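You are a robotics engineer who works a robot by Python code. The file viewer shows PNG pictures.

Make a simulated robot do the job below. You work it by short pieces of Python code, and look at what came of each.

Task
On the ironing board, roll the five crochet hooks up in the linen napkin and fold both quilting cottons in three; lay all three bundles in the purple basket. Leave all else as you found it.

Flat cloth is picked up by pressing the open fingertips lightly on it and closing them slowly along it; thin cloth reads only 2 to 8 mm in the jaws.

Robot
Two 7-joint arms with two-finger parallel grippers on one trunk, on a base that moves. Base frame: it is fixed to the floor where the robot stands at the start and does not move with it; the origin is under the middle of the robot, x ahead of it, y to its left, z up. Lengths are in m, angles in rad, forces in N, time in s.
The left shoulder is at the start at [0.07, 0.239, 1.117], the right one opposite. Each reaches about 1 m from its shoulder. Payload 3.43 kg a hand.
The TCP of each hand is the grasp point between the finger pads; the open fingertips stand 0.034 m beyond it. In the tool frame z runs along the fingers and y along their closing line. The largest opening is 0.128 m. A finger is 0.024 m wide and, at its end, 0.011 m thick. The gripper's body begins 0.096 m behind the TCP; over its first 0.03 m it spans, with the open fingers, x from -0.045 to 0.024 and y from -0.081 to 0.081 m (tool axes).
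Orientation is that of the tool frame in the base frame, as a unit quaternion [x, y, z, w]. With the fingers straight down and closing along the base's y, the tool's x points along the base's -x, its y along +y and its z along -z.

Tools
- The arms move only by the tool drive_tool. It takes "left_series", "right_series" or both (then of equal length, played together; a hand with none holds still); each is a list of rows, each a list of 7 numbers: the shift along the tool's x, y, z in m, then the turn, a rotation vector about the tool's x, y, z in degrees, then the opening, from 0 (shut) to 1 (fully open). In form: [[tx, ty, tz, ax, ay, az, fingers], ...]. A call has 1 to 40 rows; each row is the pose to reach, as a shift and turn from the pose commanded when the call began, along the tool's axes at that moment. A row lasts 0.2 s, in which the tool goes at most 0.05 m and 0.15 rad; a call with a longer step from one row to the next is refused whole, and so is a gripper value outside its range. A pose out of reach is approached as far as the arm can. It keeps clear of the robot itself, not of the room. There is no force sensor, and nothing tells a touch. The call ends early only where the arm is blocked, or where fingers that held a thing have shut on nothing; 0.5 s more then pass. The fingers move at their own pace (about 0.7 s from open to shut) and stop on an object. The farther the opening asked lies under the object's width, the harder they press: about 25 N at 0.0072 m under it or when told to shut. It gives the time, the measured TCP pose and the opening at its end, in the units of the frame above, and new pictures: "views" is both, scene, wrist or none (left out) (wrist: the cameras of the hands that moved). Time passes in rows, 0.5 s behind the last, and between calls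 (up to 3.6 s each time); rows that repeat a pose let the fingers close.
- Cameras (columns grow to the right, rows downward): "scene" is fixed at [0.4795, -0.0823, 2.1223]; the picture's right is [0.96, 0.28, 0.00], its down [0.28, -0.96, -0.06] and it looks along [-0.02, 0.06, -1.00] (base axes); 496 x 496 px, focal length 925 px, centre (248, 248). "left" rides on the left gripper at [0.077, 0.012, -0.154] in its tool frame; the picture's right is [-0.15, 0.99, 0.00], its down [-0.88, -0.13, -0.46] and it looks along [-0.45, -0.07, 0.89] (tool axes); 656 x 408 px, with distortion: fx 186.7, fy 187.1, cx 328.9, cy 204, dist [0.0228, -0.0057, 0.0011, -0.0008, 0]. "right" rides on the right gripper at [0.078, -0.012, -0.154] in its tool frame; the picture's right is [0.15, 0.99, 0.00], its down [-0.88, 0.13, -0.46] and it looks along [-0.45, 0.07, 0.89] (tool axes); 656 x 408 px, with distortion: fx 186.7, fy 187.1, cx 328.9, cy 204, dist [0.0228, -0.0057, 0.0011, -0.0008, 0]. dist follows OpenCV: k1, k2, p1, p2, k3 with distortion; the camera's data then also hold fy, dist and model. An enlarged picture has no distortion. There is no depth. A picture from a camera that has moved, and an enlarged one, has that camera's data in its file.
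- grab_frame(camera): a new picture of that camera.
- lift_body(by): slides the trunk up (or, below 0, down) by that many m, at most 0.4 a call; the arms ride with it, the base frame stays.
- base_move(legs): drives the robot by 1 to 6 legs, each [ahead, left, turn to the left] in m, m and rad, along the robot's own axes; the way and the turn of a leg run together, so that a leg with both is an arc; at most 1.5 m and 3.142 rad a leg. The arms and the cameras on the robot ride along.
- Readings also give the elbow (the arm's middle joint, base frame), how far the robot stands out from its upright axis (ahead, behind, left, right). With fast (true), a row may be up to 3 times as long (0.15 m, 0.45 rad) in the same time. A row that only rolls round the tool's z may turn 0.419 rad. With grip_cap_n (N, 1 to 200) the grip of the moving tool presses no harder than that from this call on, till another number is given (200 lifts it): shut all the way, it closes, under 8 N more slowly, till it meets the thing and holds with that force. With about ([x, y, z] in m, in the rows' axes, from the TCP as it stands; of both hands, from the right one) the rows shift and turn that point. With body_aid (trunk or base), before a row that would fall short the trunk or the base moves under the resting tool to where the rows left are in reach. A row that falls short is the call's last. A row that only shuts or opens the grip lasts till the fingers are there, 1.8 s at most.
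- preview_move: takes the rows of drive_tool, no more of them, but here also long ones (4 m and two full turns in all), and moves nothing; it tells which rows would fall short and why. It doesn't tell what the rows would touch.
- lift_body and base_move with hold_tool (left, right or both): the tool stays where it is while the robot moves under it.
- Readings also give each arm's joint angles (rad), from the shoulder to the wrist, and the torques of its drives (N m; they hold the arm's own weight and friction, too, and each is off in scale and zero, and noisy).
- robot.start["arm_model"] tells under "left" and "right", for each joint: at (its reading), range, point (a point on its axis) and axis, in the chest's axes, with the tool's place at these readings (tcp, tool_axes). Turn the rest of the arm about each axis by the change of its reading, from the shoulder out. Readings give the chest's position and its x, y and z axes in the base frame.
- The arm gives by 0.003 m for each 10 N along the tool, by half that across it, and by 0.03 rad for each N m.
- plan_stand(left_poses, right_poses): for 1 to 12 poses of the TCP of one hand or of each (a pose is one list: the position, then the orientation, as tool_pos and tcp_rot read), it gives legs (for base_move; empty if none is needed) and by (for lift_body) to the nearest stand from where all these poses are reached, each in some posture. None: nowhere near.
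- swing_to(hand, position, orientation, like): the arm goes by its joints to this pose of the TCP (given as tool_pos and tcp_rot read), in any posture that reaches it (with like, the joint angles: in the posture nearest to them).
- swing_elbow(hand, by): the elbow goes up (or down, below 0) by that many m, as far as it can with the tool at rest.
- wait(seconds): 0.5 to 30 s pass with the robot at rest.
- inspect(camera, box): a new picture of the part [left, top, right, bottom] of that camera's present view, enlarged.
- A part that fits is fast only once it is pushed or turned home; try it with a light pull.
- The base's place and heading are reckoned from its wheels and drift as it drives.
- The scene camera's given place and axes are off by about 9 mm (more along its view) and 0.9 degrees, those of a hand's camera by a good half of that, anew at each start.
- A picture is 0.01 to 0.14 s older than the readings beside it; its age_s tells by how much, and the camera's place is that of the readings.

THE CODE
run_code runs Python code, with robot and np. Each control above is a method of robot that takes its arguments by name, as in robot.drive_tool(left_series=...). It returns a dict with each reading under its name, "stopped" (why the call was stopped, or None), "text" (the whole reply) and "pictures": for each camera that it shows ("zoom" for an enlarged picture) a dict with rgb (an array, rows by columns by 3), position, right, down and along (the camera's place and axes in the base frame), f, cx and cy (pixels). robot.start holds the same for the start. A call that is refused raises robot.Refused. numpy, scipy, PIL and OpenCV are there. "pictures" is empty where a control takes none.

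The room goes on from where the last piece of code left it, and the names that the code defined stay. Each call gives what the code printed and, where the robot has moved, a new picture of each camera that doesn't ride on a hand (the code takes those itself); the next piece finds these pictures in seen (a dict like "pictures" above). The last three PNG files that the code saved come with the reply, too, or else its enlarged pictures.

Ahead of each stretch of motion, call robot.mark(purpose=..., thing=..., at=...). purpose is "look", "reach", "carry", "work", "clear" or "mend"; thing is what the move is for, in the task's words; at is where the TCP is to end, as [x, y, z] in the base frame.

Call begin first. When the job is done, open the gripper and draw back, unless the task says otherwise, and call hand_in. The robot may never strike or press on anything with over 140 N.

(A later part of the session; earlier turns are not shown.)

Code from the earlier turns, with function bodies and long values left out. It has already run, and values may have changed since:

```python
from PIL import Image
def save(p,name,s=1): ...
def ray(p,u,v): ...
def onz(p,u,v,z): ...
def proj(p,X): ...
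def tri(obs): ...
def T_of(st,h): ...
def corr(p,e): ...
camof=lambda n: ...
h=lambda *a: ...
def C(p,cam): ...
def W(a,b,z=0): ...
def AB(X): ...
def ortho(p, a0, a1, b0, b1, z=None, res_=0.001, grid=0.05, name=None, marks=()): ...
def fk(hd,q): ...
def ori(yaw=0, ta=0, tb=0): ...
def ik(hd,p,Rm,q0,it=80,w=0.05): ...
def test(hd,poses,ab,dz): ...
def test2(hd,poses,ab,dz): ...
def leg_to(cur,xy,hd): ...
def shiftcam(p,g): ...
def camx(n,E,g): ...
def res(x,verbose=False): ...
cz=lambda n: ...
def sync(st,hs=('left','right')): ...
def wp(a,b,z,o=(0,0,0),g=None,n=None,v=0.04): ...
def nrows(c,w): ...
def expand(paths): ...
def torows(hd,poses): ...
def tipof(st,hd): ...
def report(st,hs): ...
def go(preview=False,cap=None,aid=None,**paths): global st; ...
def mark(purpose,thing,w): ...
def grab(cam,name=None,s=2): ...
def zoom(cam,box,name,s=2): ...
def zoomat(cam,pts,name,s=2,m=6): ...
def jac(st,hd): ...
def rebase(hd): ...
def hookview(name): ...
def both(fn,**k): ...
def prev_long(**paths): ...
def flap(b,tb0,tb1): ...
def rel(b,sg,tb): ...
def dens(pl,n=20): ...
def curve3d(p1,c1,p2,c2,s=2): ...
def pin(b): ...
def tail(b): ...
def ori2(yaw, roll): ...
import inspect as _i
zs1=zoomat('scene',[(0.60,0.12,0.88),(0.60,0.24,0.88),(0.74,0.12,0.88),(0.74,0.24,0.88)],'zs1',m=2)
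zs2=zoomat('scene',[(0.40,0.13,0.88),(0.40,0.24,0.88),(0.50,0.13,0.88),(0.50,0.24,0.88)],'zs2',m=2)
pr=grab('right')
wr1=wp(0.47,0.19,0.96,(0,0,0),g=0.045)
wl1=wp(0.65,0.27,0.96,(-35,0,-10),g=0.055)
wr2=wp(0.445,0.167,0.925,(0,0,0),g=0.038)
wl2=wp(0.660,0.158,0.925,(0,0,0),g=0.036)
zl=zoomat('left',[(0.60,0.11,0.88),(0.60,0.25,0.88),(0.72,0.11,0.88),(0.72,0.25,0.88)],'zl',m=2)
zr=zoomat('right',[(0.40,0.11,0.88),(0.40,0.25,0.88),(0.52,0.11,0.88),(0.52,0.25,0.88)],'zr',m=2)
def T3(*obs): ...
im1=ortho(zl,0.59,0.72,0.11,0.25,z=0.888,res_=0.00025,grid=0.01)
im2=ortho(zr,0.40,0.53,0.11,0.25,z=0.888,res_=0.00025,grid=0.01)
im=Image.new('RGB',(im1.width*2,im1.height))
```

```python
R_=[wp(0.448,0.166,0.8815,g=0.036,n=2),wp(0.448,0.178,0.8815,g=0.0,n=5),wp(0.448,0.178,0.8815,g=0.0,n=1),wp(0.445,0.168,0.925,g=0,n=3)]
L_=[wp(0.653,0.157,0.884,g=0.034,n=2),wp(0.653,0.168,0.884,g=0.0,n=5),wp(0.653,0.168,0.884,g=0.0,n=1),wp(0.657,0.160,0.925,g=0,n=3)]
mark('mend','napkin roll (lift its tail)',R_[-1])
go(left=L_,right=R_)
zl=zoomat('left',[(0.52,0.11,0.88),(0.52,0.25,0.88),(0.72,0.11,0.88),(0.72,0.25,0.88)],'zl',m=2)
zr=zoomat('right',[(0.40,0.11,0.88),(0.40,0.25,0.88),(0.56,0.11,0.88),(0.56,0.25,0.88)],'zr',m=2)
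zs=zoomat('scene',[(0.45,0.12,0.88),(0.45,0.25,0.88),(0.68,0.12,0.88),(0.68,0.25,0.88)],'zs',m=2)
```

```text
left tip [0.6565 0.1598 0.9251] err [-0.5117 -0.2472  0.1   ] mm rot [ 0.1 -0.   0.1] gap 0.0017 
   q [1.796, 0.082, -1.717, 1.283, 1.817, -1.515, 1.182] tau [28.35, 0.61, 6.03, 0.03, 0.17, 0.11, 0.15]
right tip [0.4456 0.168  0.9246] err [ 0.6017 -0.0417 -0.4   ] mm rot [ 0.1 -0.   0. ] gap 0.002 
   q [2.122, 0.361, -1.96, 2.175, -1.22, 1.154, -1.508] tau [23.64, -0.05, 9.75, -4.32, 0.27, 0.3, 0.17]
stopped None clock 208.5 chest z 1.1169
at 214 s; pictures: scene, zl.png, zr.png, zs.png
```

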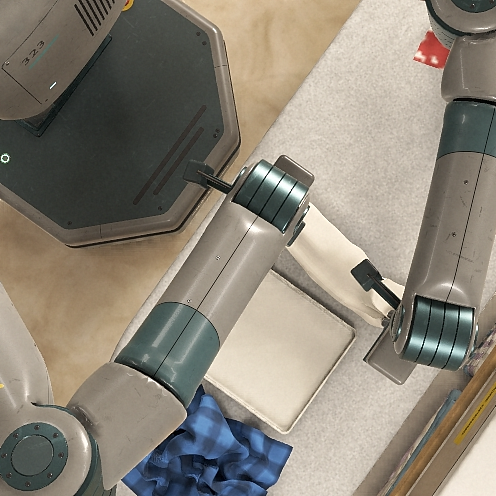

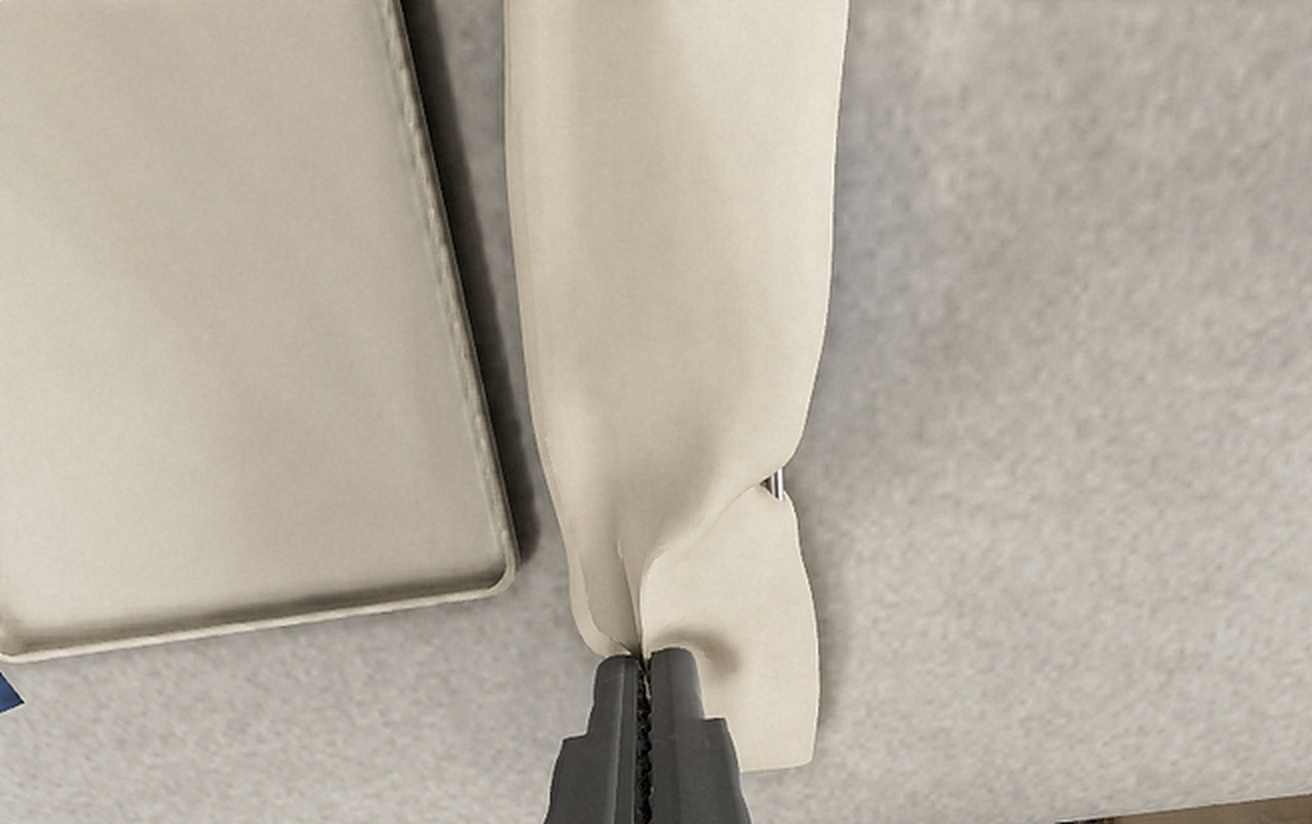

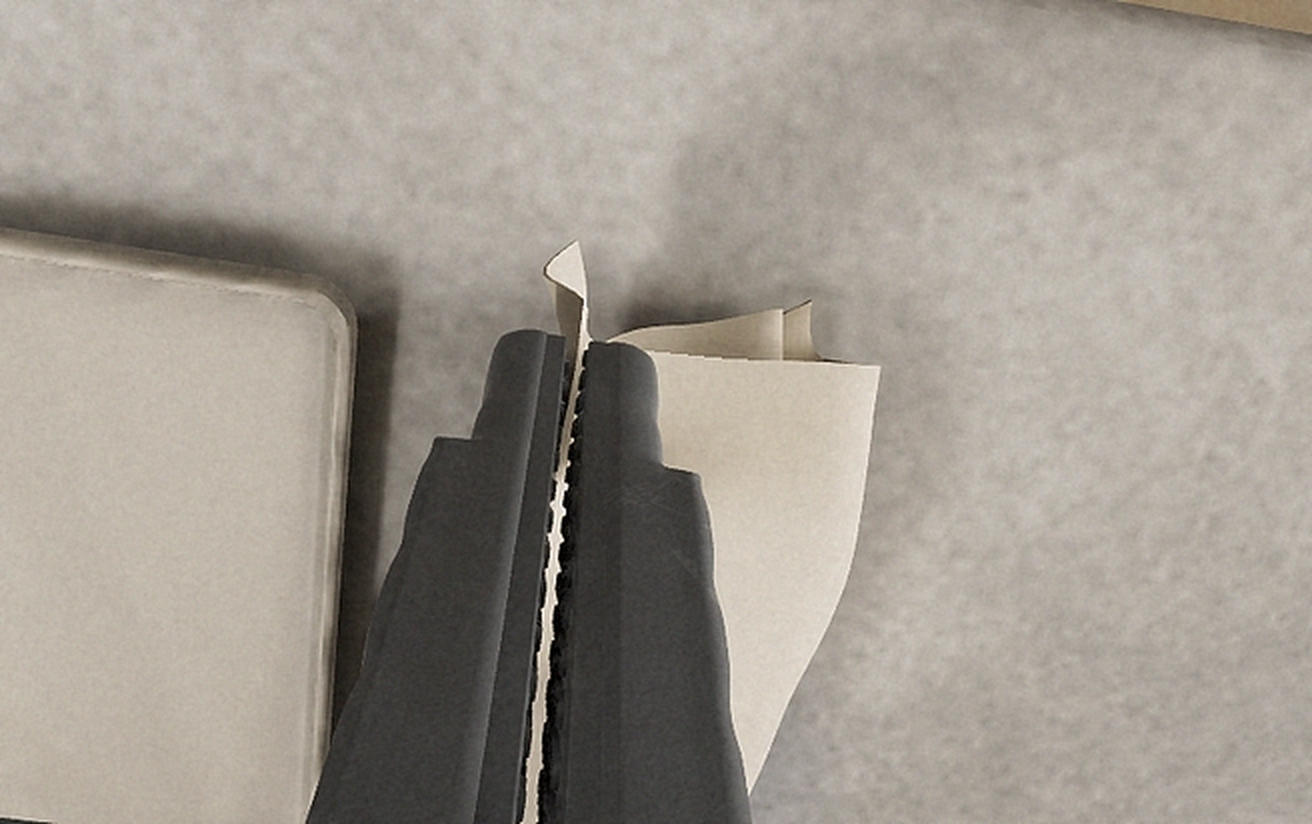

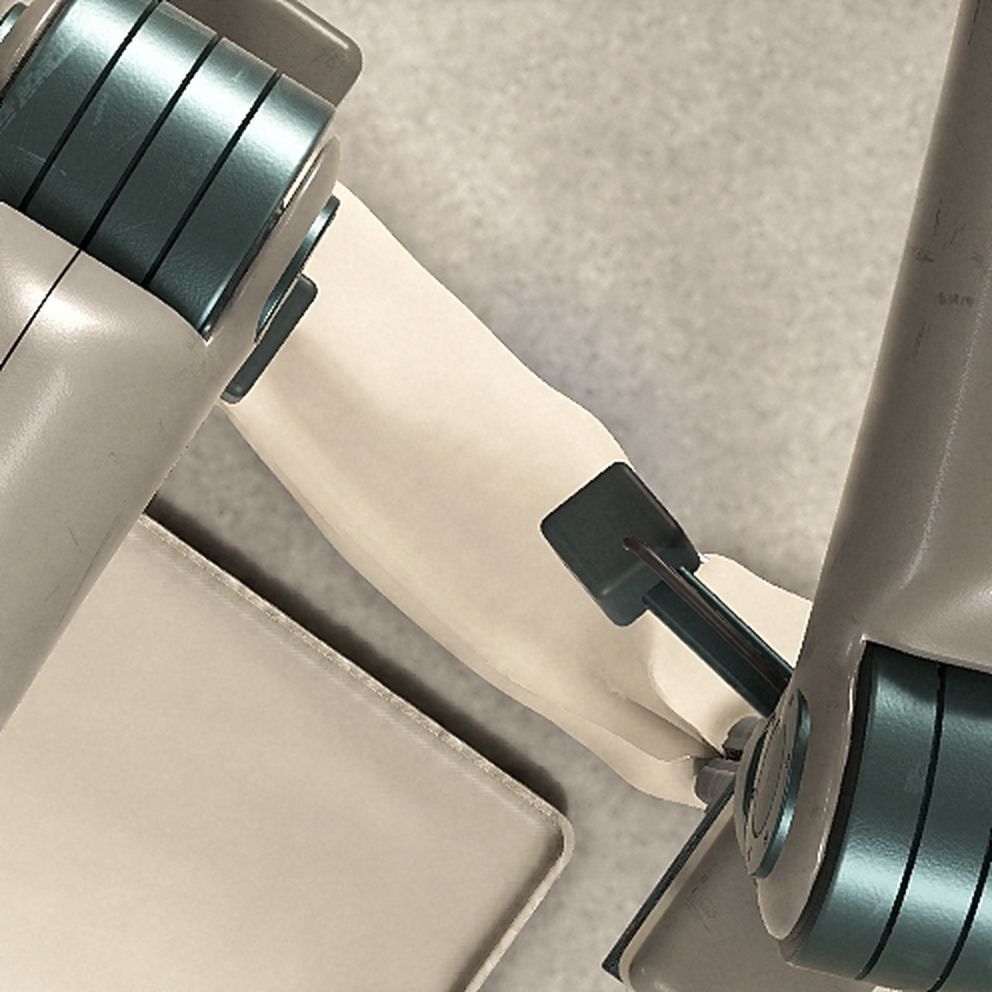

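```python
R_=[wp(0.445,0.195,0.953,g=0,n=2),wp(0.445,0.235,0.962,g=0,n=2),wp(0.445,0.27,0.952,g=0,n=2)]
L_=[wp(0.657,0.185,0.955,g=0,n=2),wp(0.657,0.225,0.966,g=0,n=2),wp(0.657,0.26,0.957,g=0,n=2)]
mark('mend','napkin roll (lay its tail open)',R_[-1])
go(left=L_,right=R_)
zl=zoomat('left',[(0.50,0.13,0.88),(0.50,0.30,0.88),(0.72,0.13,0.88),(0.72,0.30,0.88)],'zl',m=2)
zr=zoomat('right',[(0.40,0.13,0.88),(0.40,0.30,0.88),(0.62,0.13,0.88),(0.62,0.30,0.88)],'zr',m=2)
zs=zoomat('scene',[(0.45,0.14,0.88),(0.45,0.28,0.88),(0.68,0.14,0.88),(0.68,0.28,0.88)],'zs',m=2)
```

```text
left tip [0.6564 0.2606 0.957 ] err [-0.5532  0.5609  0.    ] mm rot [ 0.1 -0.   0.1] gap 0.0017 
   q [1.845, 0.298, -1.705, 1.445, 1.833, -1.553, 1.131] tau [28.72, -0.48, 6.06, -0.82, -0.03, 0.0, 0.12]
right tip [0.4453 0.2711 0.9516] err [ 0.3557  1.0375 -0.4   ] mm rot [ 0.1 -0.  -0.1] gap 0.002 
   q [2.142, 0.127, -1.883, 1.977, -1.107, 1.171, -1.48] tau [23.03, 2.96, 10.55, -4.8, 0.16, 0.12, 0.15]
stopped None clock 216.1 chest z 1.1177
at 220 s; pictures: scene, zl.png, zr.png, zs.png
```

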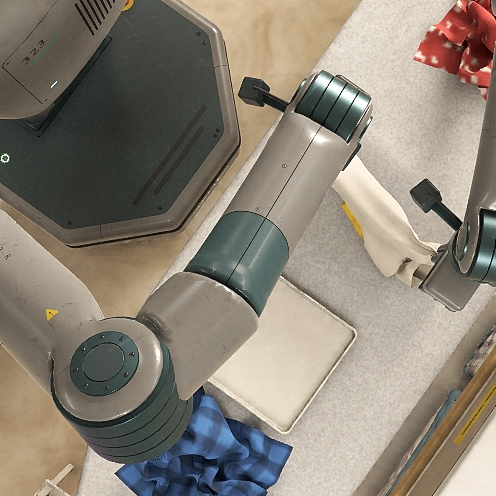

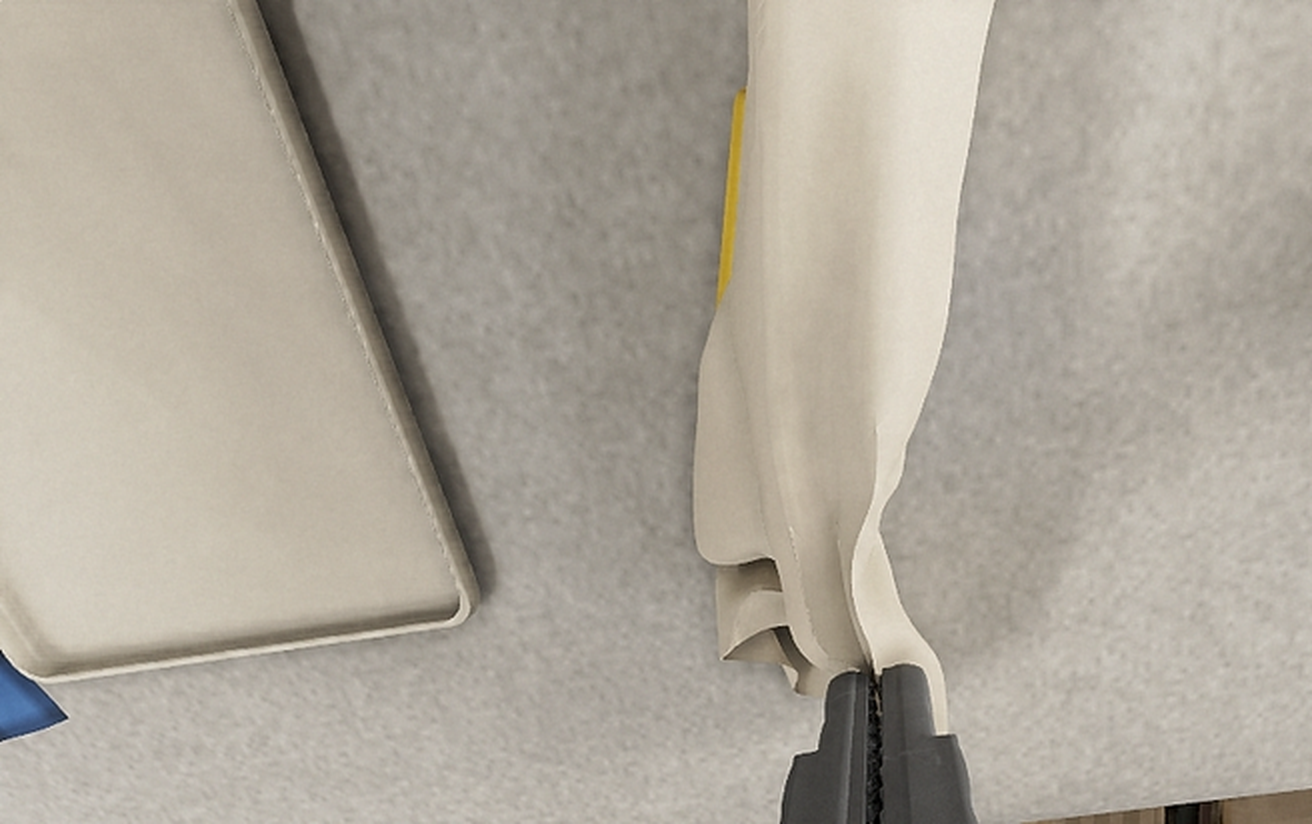

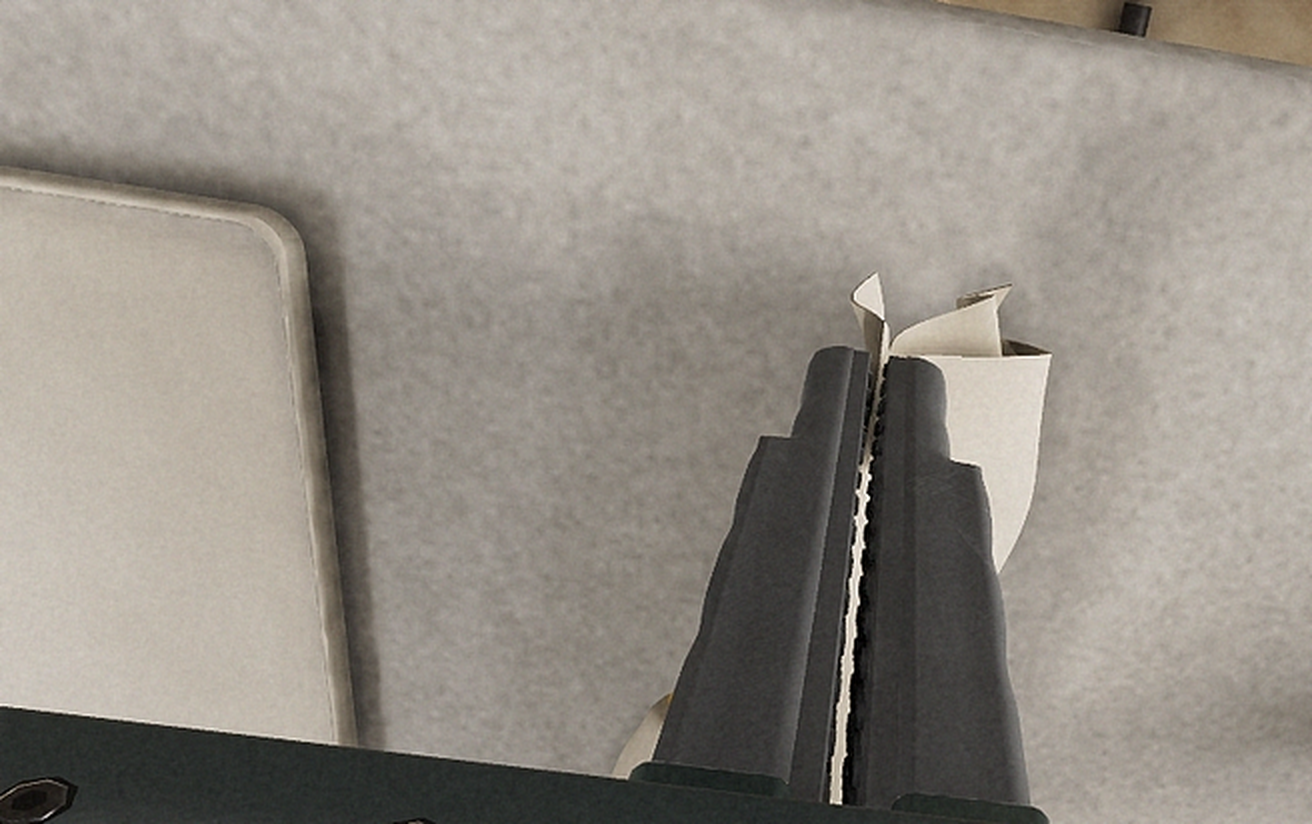

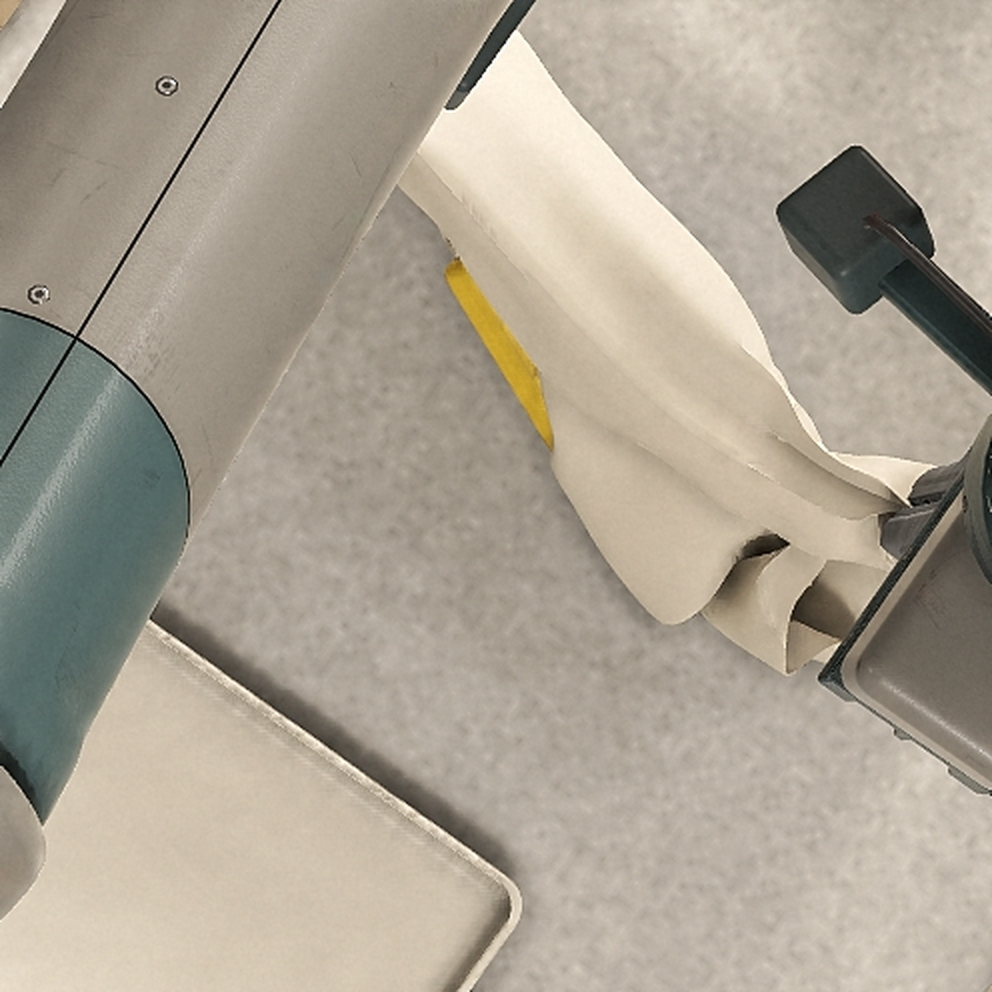

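```python
print('yellow butt',T3((zs,452,264),(zl,738,92)))
print('yellow enter',T3((zs,552,448),(zl,717,310)))
print('bulge',T3((zs,672,623),(zl,705,560)))
print('corner',T3((zs,789,671),(zl,722,659)))
for z in (0.88,0.90): print(AB(onz(zs,*h(452,264),z)),AB(onz(zs,*h(552,448),z)))
pl=grab('left','l_now'); pr=grab('right','r_now')
```

```text
yellow butt (array([0.5173, 0.2491, 0.9184]), [0.0009, 0.0009])
yellow enter (array([0.563 , 0.2287, 0.9042]), [0.0055, 0.0055])
bulge (array([0.6242, 0.2079, 0.892 ]), [0.0012, 0.0012])
corner (array([0.6525, 0.2123, 0.9153]), [0.0011, 0.0011])
[0.5176 0.2552 0.88  ] [0.5696 0.2294 0.88  ]
[0.5171 0.2523 0.9   ] [0.5683 0.2269 0.9   ]
at 220 s; pictures: l_now.png, r_now.png
```

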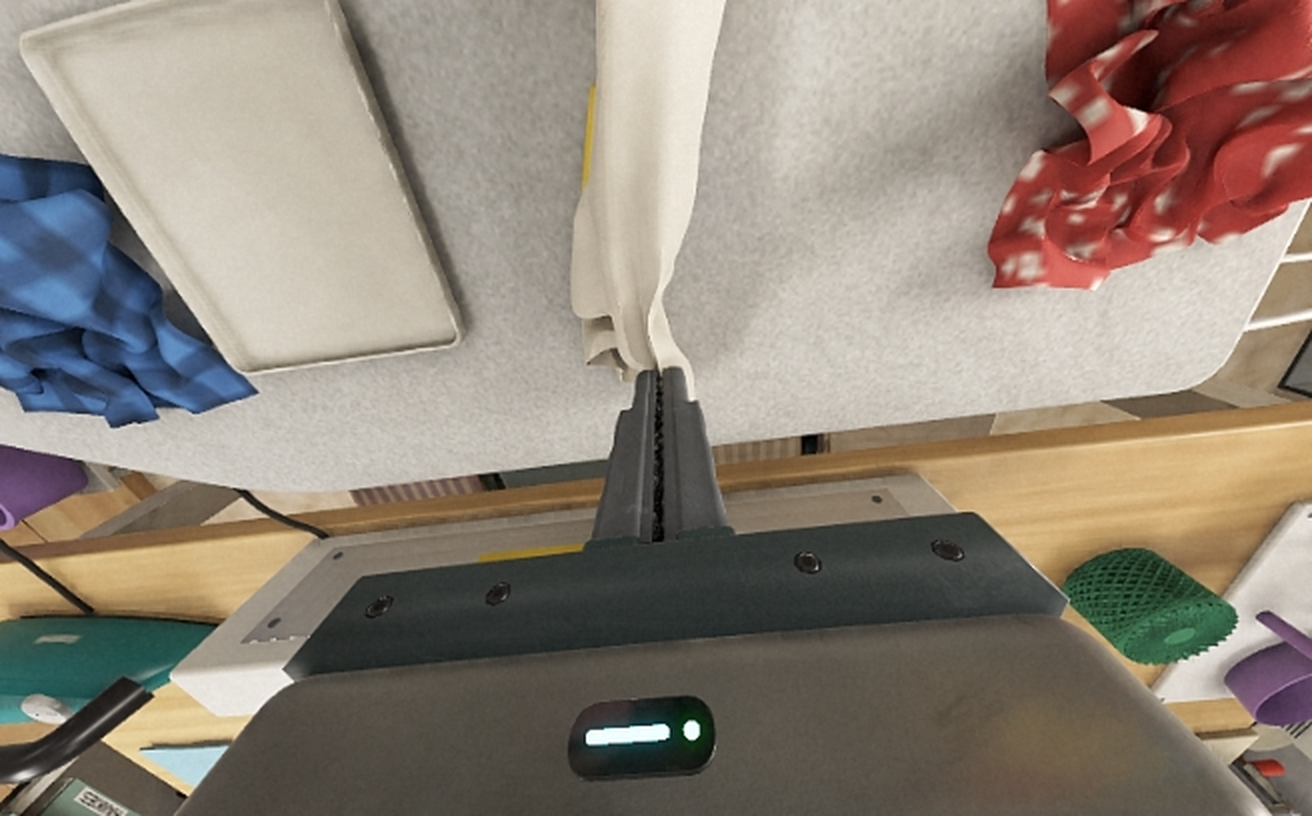

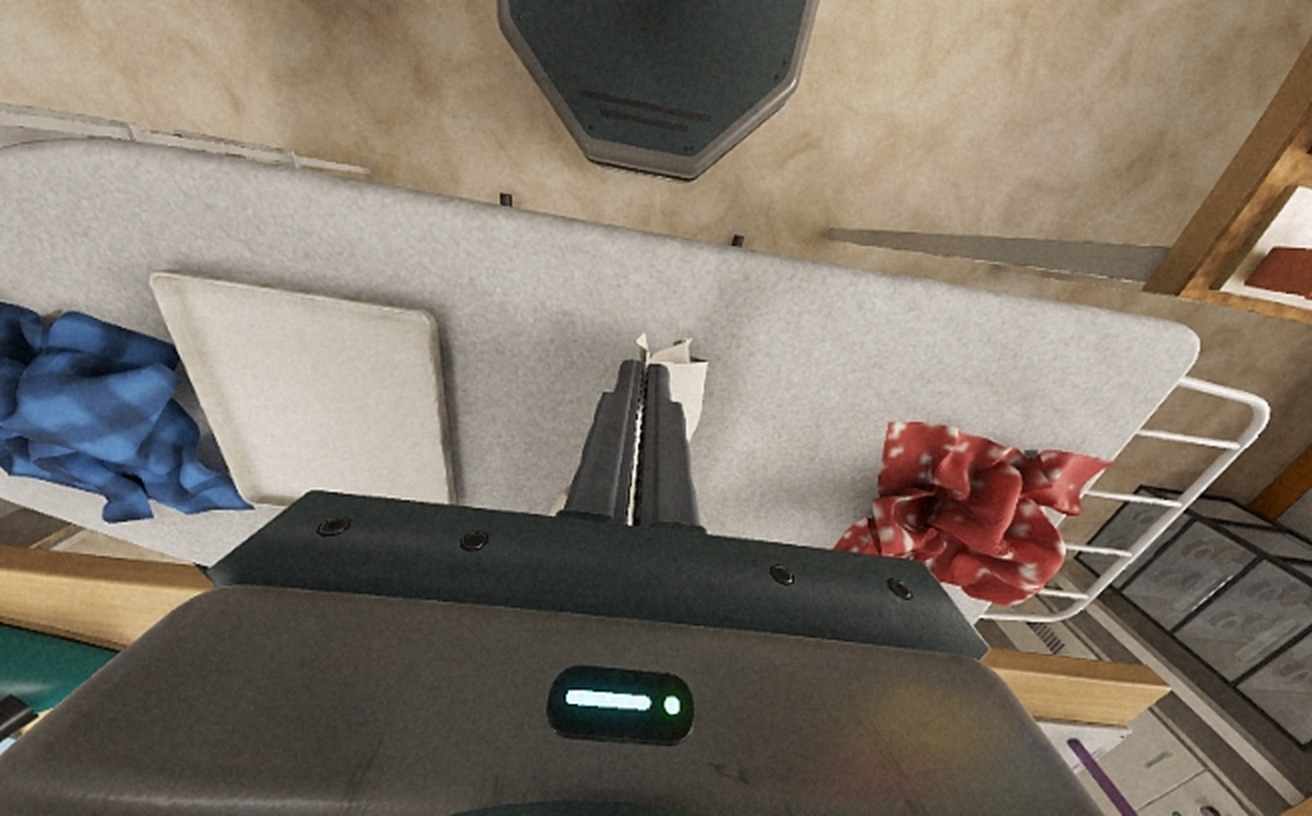

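```python
R_=[wp(0.445,0.295,0.925,g=0,n=2),wp(0.445,0.32,0.905,g=0,n=2),wp(0.445,0.32,0.905,g=0.04,n=2),wp(0.445,0.31,0.95,g=0.05,n=2)]
L_=[wp(0.657,0.290,0.930,g=0,n=2),wp(0.657,0.32,0.910,g=0,n=2),wp(0.657,0.32,0.910,g=0.04,n=2),wp(0.67,0.30,0.96,g=0.05,n=2)]
mark('mend','napkin roll (set it down to open it)',R_[1])
go(left=L_,right=R_)
zl=zoomat('left',[(0.50,0.20,0.88),(0.50,0.37,0.88),(0.72,0.20,0.88),(0.72,0.37,0.88)],'zl',m=2)
zr=zoomat('right',[(0.40,0.20,0.88),(0.40,0.37,0.88),(0.62,0.20,0.88),(0.62,0.37,0.88)],'zr',m=2)
zs=zoomat('scene',[(0.45,0.22,0.88),(0.45,0.35,0.88),(0.68,0.22,0.88),(0.68,0.35,0.88)],'zs',m=2)
```

```text
left tip [0.6701 0.3002 0.96  ] err [0.1785 0.2357 0.    ] mm rot [-0.1  0.1  0.1] gap 0.0499 
   q [1.845, 0.363, -1.705, 1.435, 1.827, -1.567, 1.059] tau [27.33, -1.25, 5.92, -0.69, 0.11, 0.0, 0.05]
right tip [0.445  0.3101 0.9501] err [-0.0407  0.2592  0.1   ] mm rot [-0.2  0.  -0.1] gap 0.0502 
   q [2.126, 0.04, -1.861, 1.892, -1.094, 1.187, -1.468] tau [23.73, 4.27, 10.28, -4.93, 0.18, 0.25, 0.03]
stopped None clock 223.3 chest z 1.1173
at 227 s; pictures: scene, zl.png, zr.png, zs.png
```

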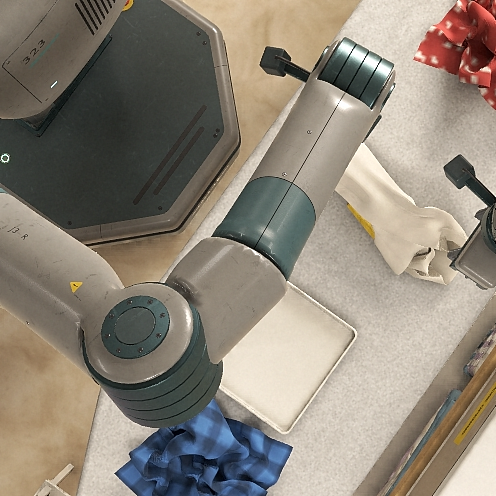

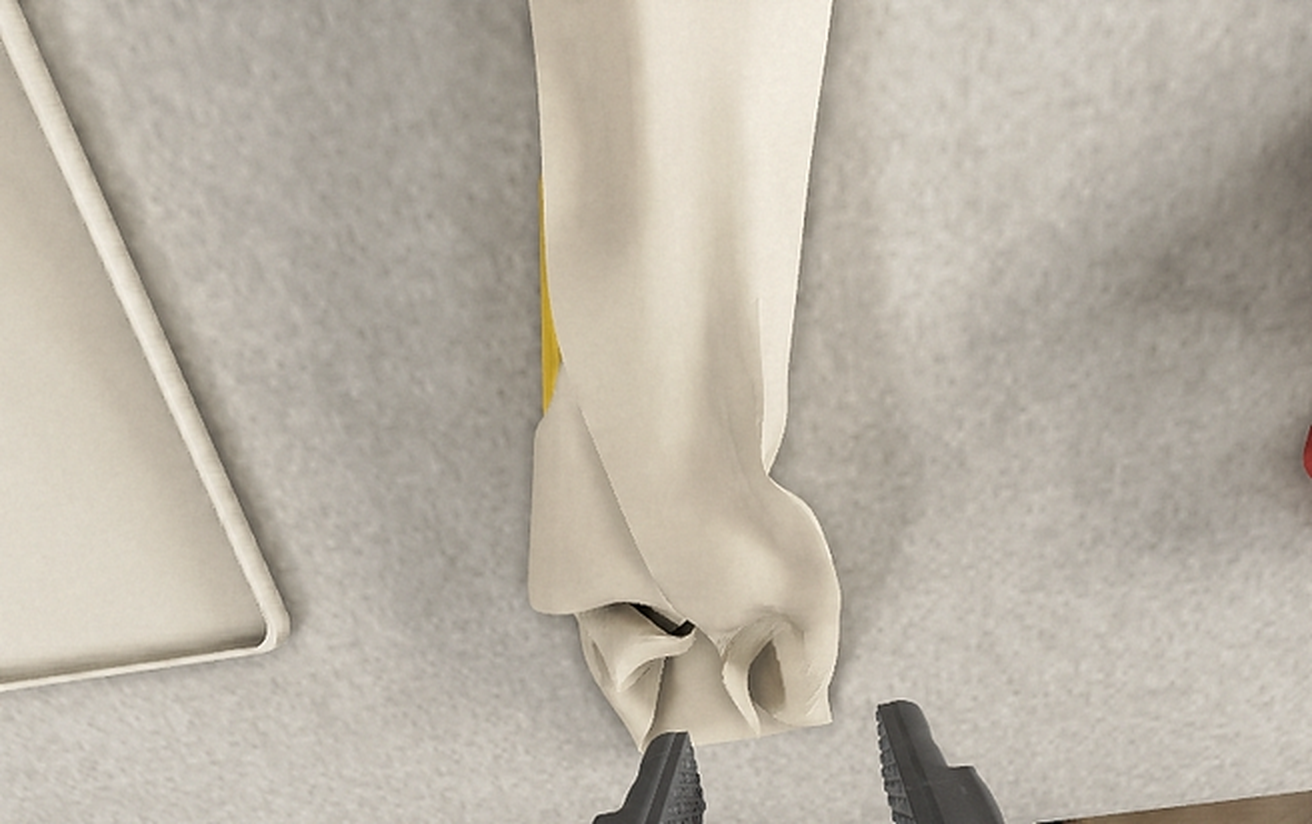

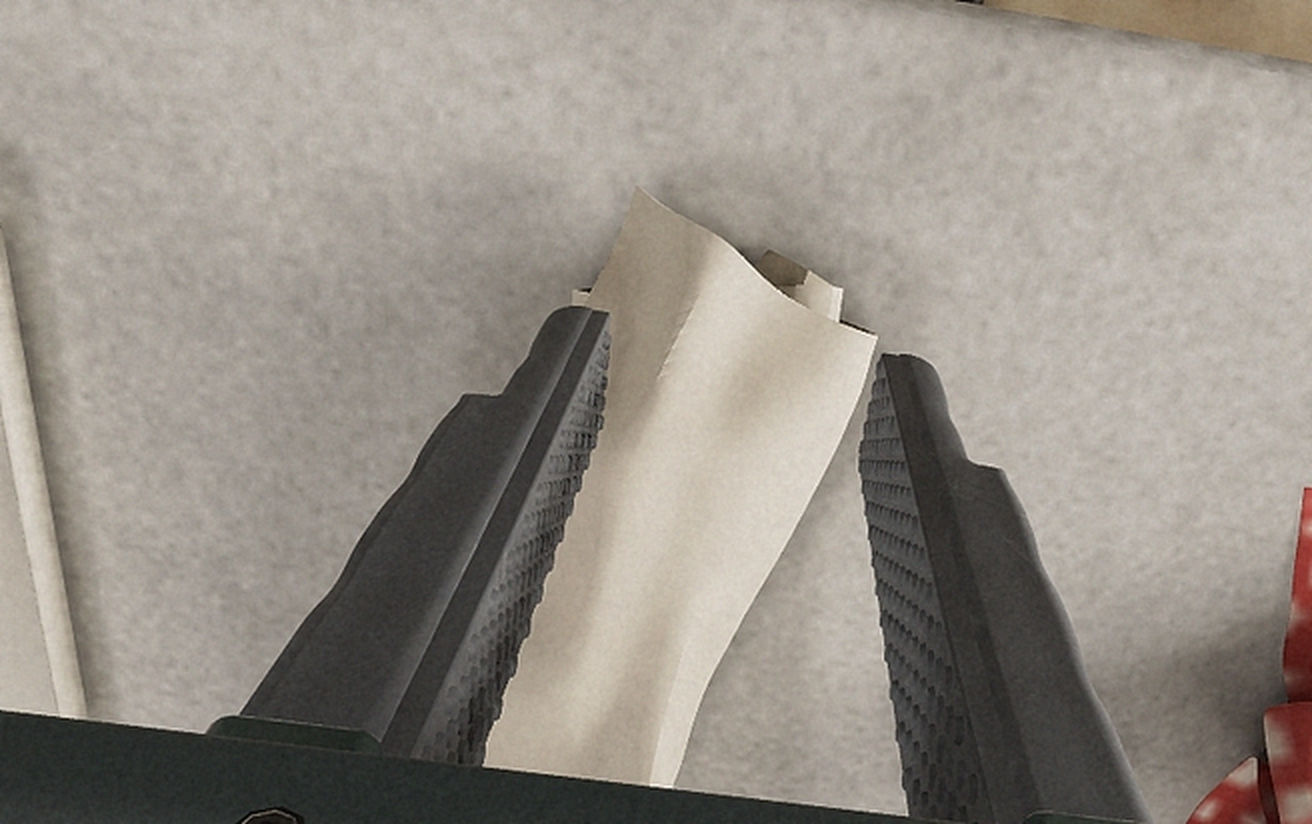

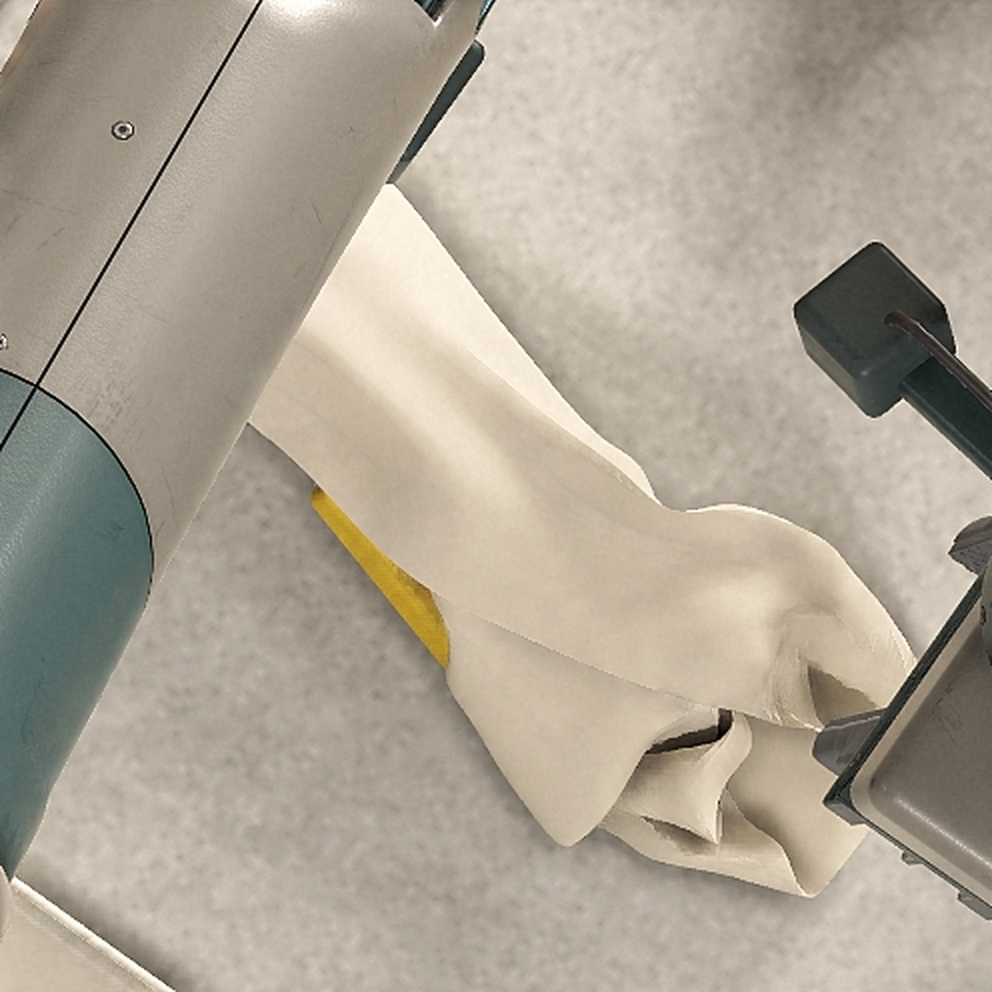

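```python
zl2=zoomat('left',[(0.61,0.22,0.88),(0.61,0.33,0.88),(0.72,0.22,0.88),(0.72,0.33,0.88)],'zl2',m=0)
zr2=zoomat('right',[(0.40,0.27,0.88),(0.40,0.35,0.88),(0.47,0.27,0.88),(0.47,0.35,0.88)],'zr2',m=0)
im1=ortho(zl,0.50,0.73,0.19,0.37,z=0.89,res_=0.0003,grid=0.01)
im2=ortho(zr,0.39,0.62,0.19,0.37,z=0.89,res_=0.0003,grid=0.01)
im=Image.new('RGB',(im1.width*2,im1.height)); im.paste(im1,(0,0)); im.paste(im2,(im1.width,0)); im.save('o.png')
```

```text
at 227 s; pictures: zl2.png, zr2.png, o.png
```

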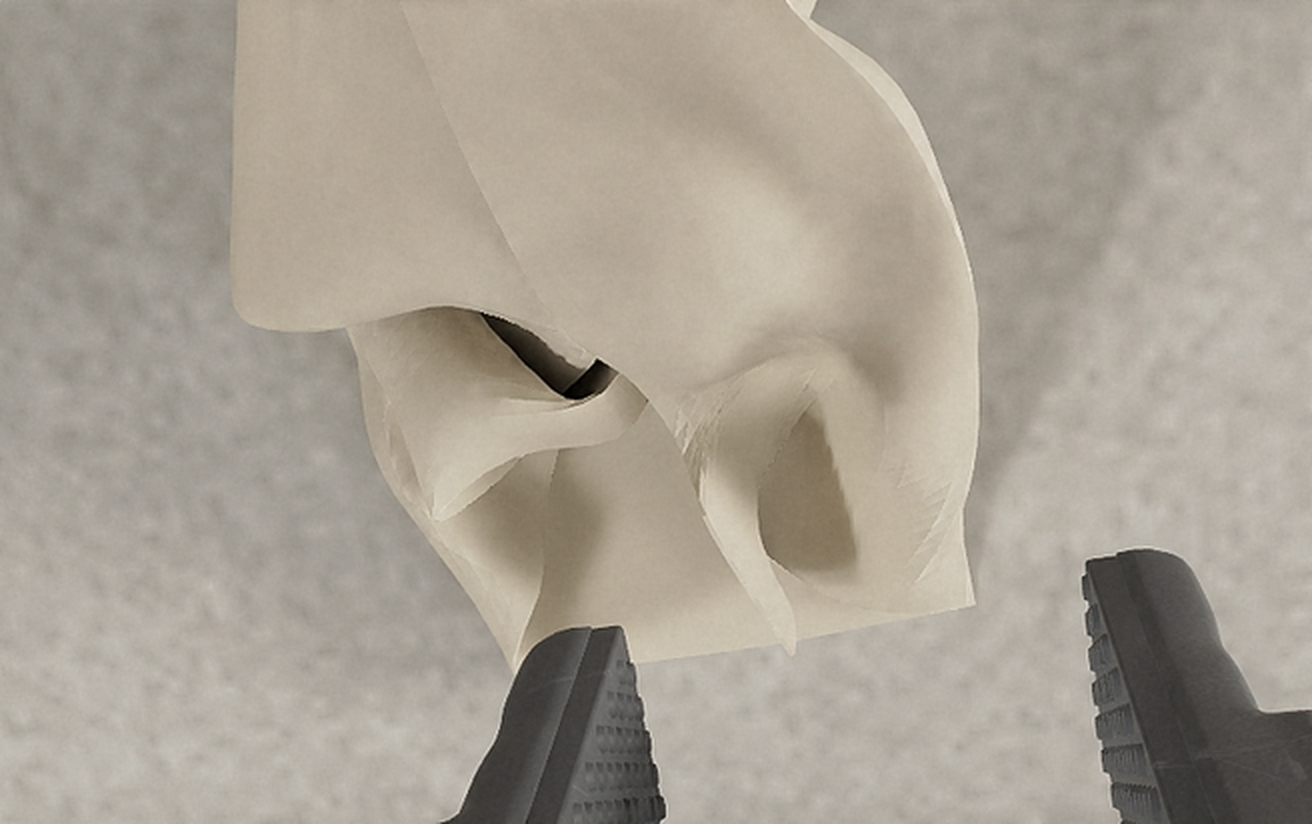

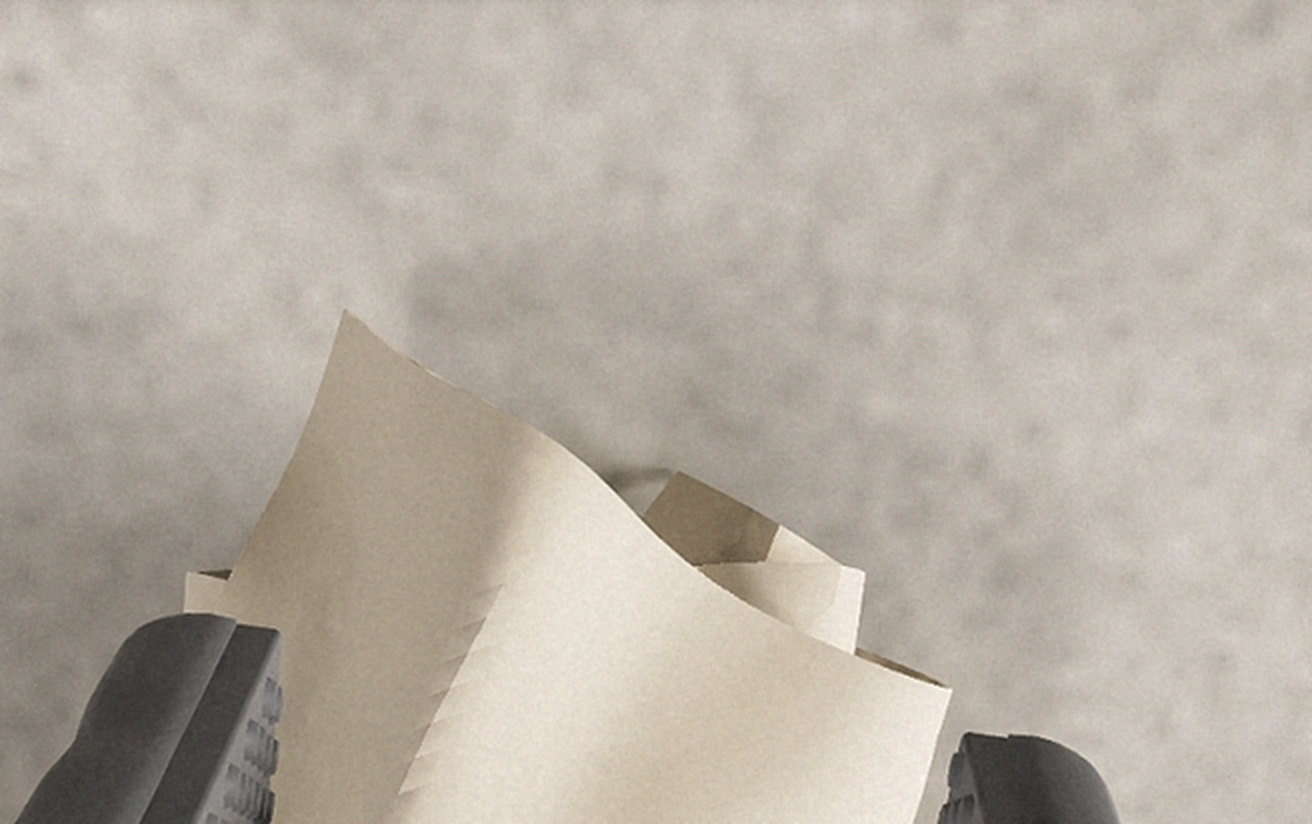

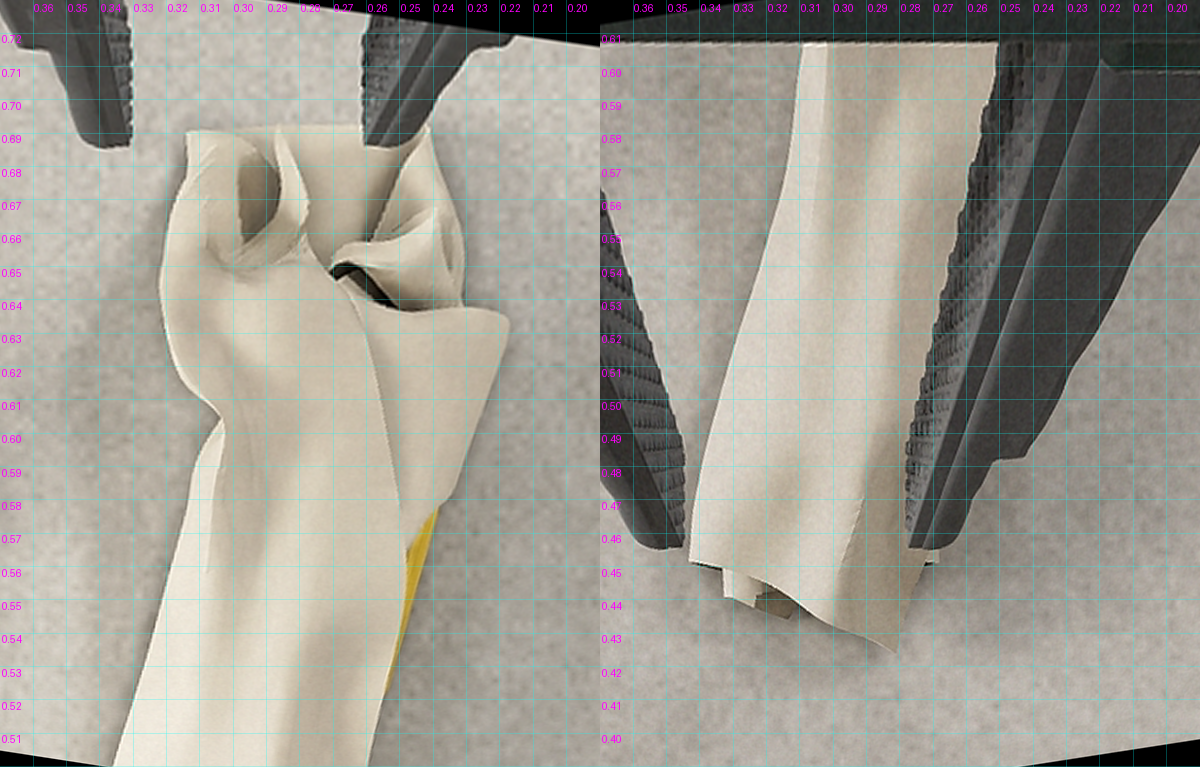

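```python
zr_a,zl_a=zr2,zl2
wr=wp(0.432,0.245,0.925,(0,0,38),g=0.036)
wl=wp(0.690,0.285,0.935,(0,0,0),g=0.03)
mark('mend','napkin tail corners',wr)
go(left=[wl],right=[wr])
zl2=zoomat('left',[(0.61,0.22,0.88),(0.61,0.33,0.88),(0.72,0.22,0.88),(0.72,0.33,0.88)],'zl2',m=0)
zr2=zoomat('right',[(0.40,0.25,0.88),(0.40,0.35,0.91),(0.52,0.25,0.88),(0.52,0.35,0.91)],'zr2',m=0)
zs=zoomat('scene',[(0.42,0.22,0.88),(0.42,0.35,0.88),(0.68,0.22,0.88),(0.68,0.35,0.88)],'zs',m=2)
```

```text
left tip [0.6897 0.2845 0.9351] err [-0.33   -0.4542  0.1   ] mm rot [-0.1  0.   0.1] gap 0.0299 
   q [1.803, 0.311, -1.717, 1.349, 1.799, -1.545, 1.026] tau [28.68, -0.55, 6.69, -0.3, 0.07, 0.05, 0.03]
right tip [0.4323 0.2448 0.9245] err [ 0.1306 -0.0915 -0.4924] mm rot [-0.2 -0.1 -0.2] gap 0.0362 
   q [1.92, 0.618, -1.911, 2.339, -1.548, 0.625, -1.429] tau [21.44, -2.87, 10.46, -2.84, 0.07, -0.52, 0.17]
stopped None clock 228.8 chest z 1.1164
at 229 s; pictures: scene, zl2.png, zr2.png, zs.png
```

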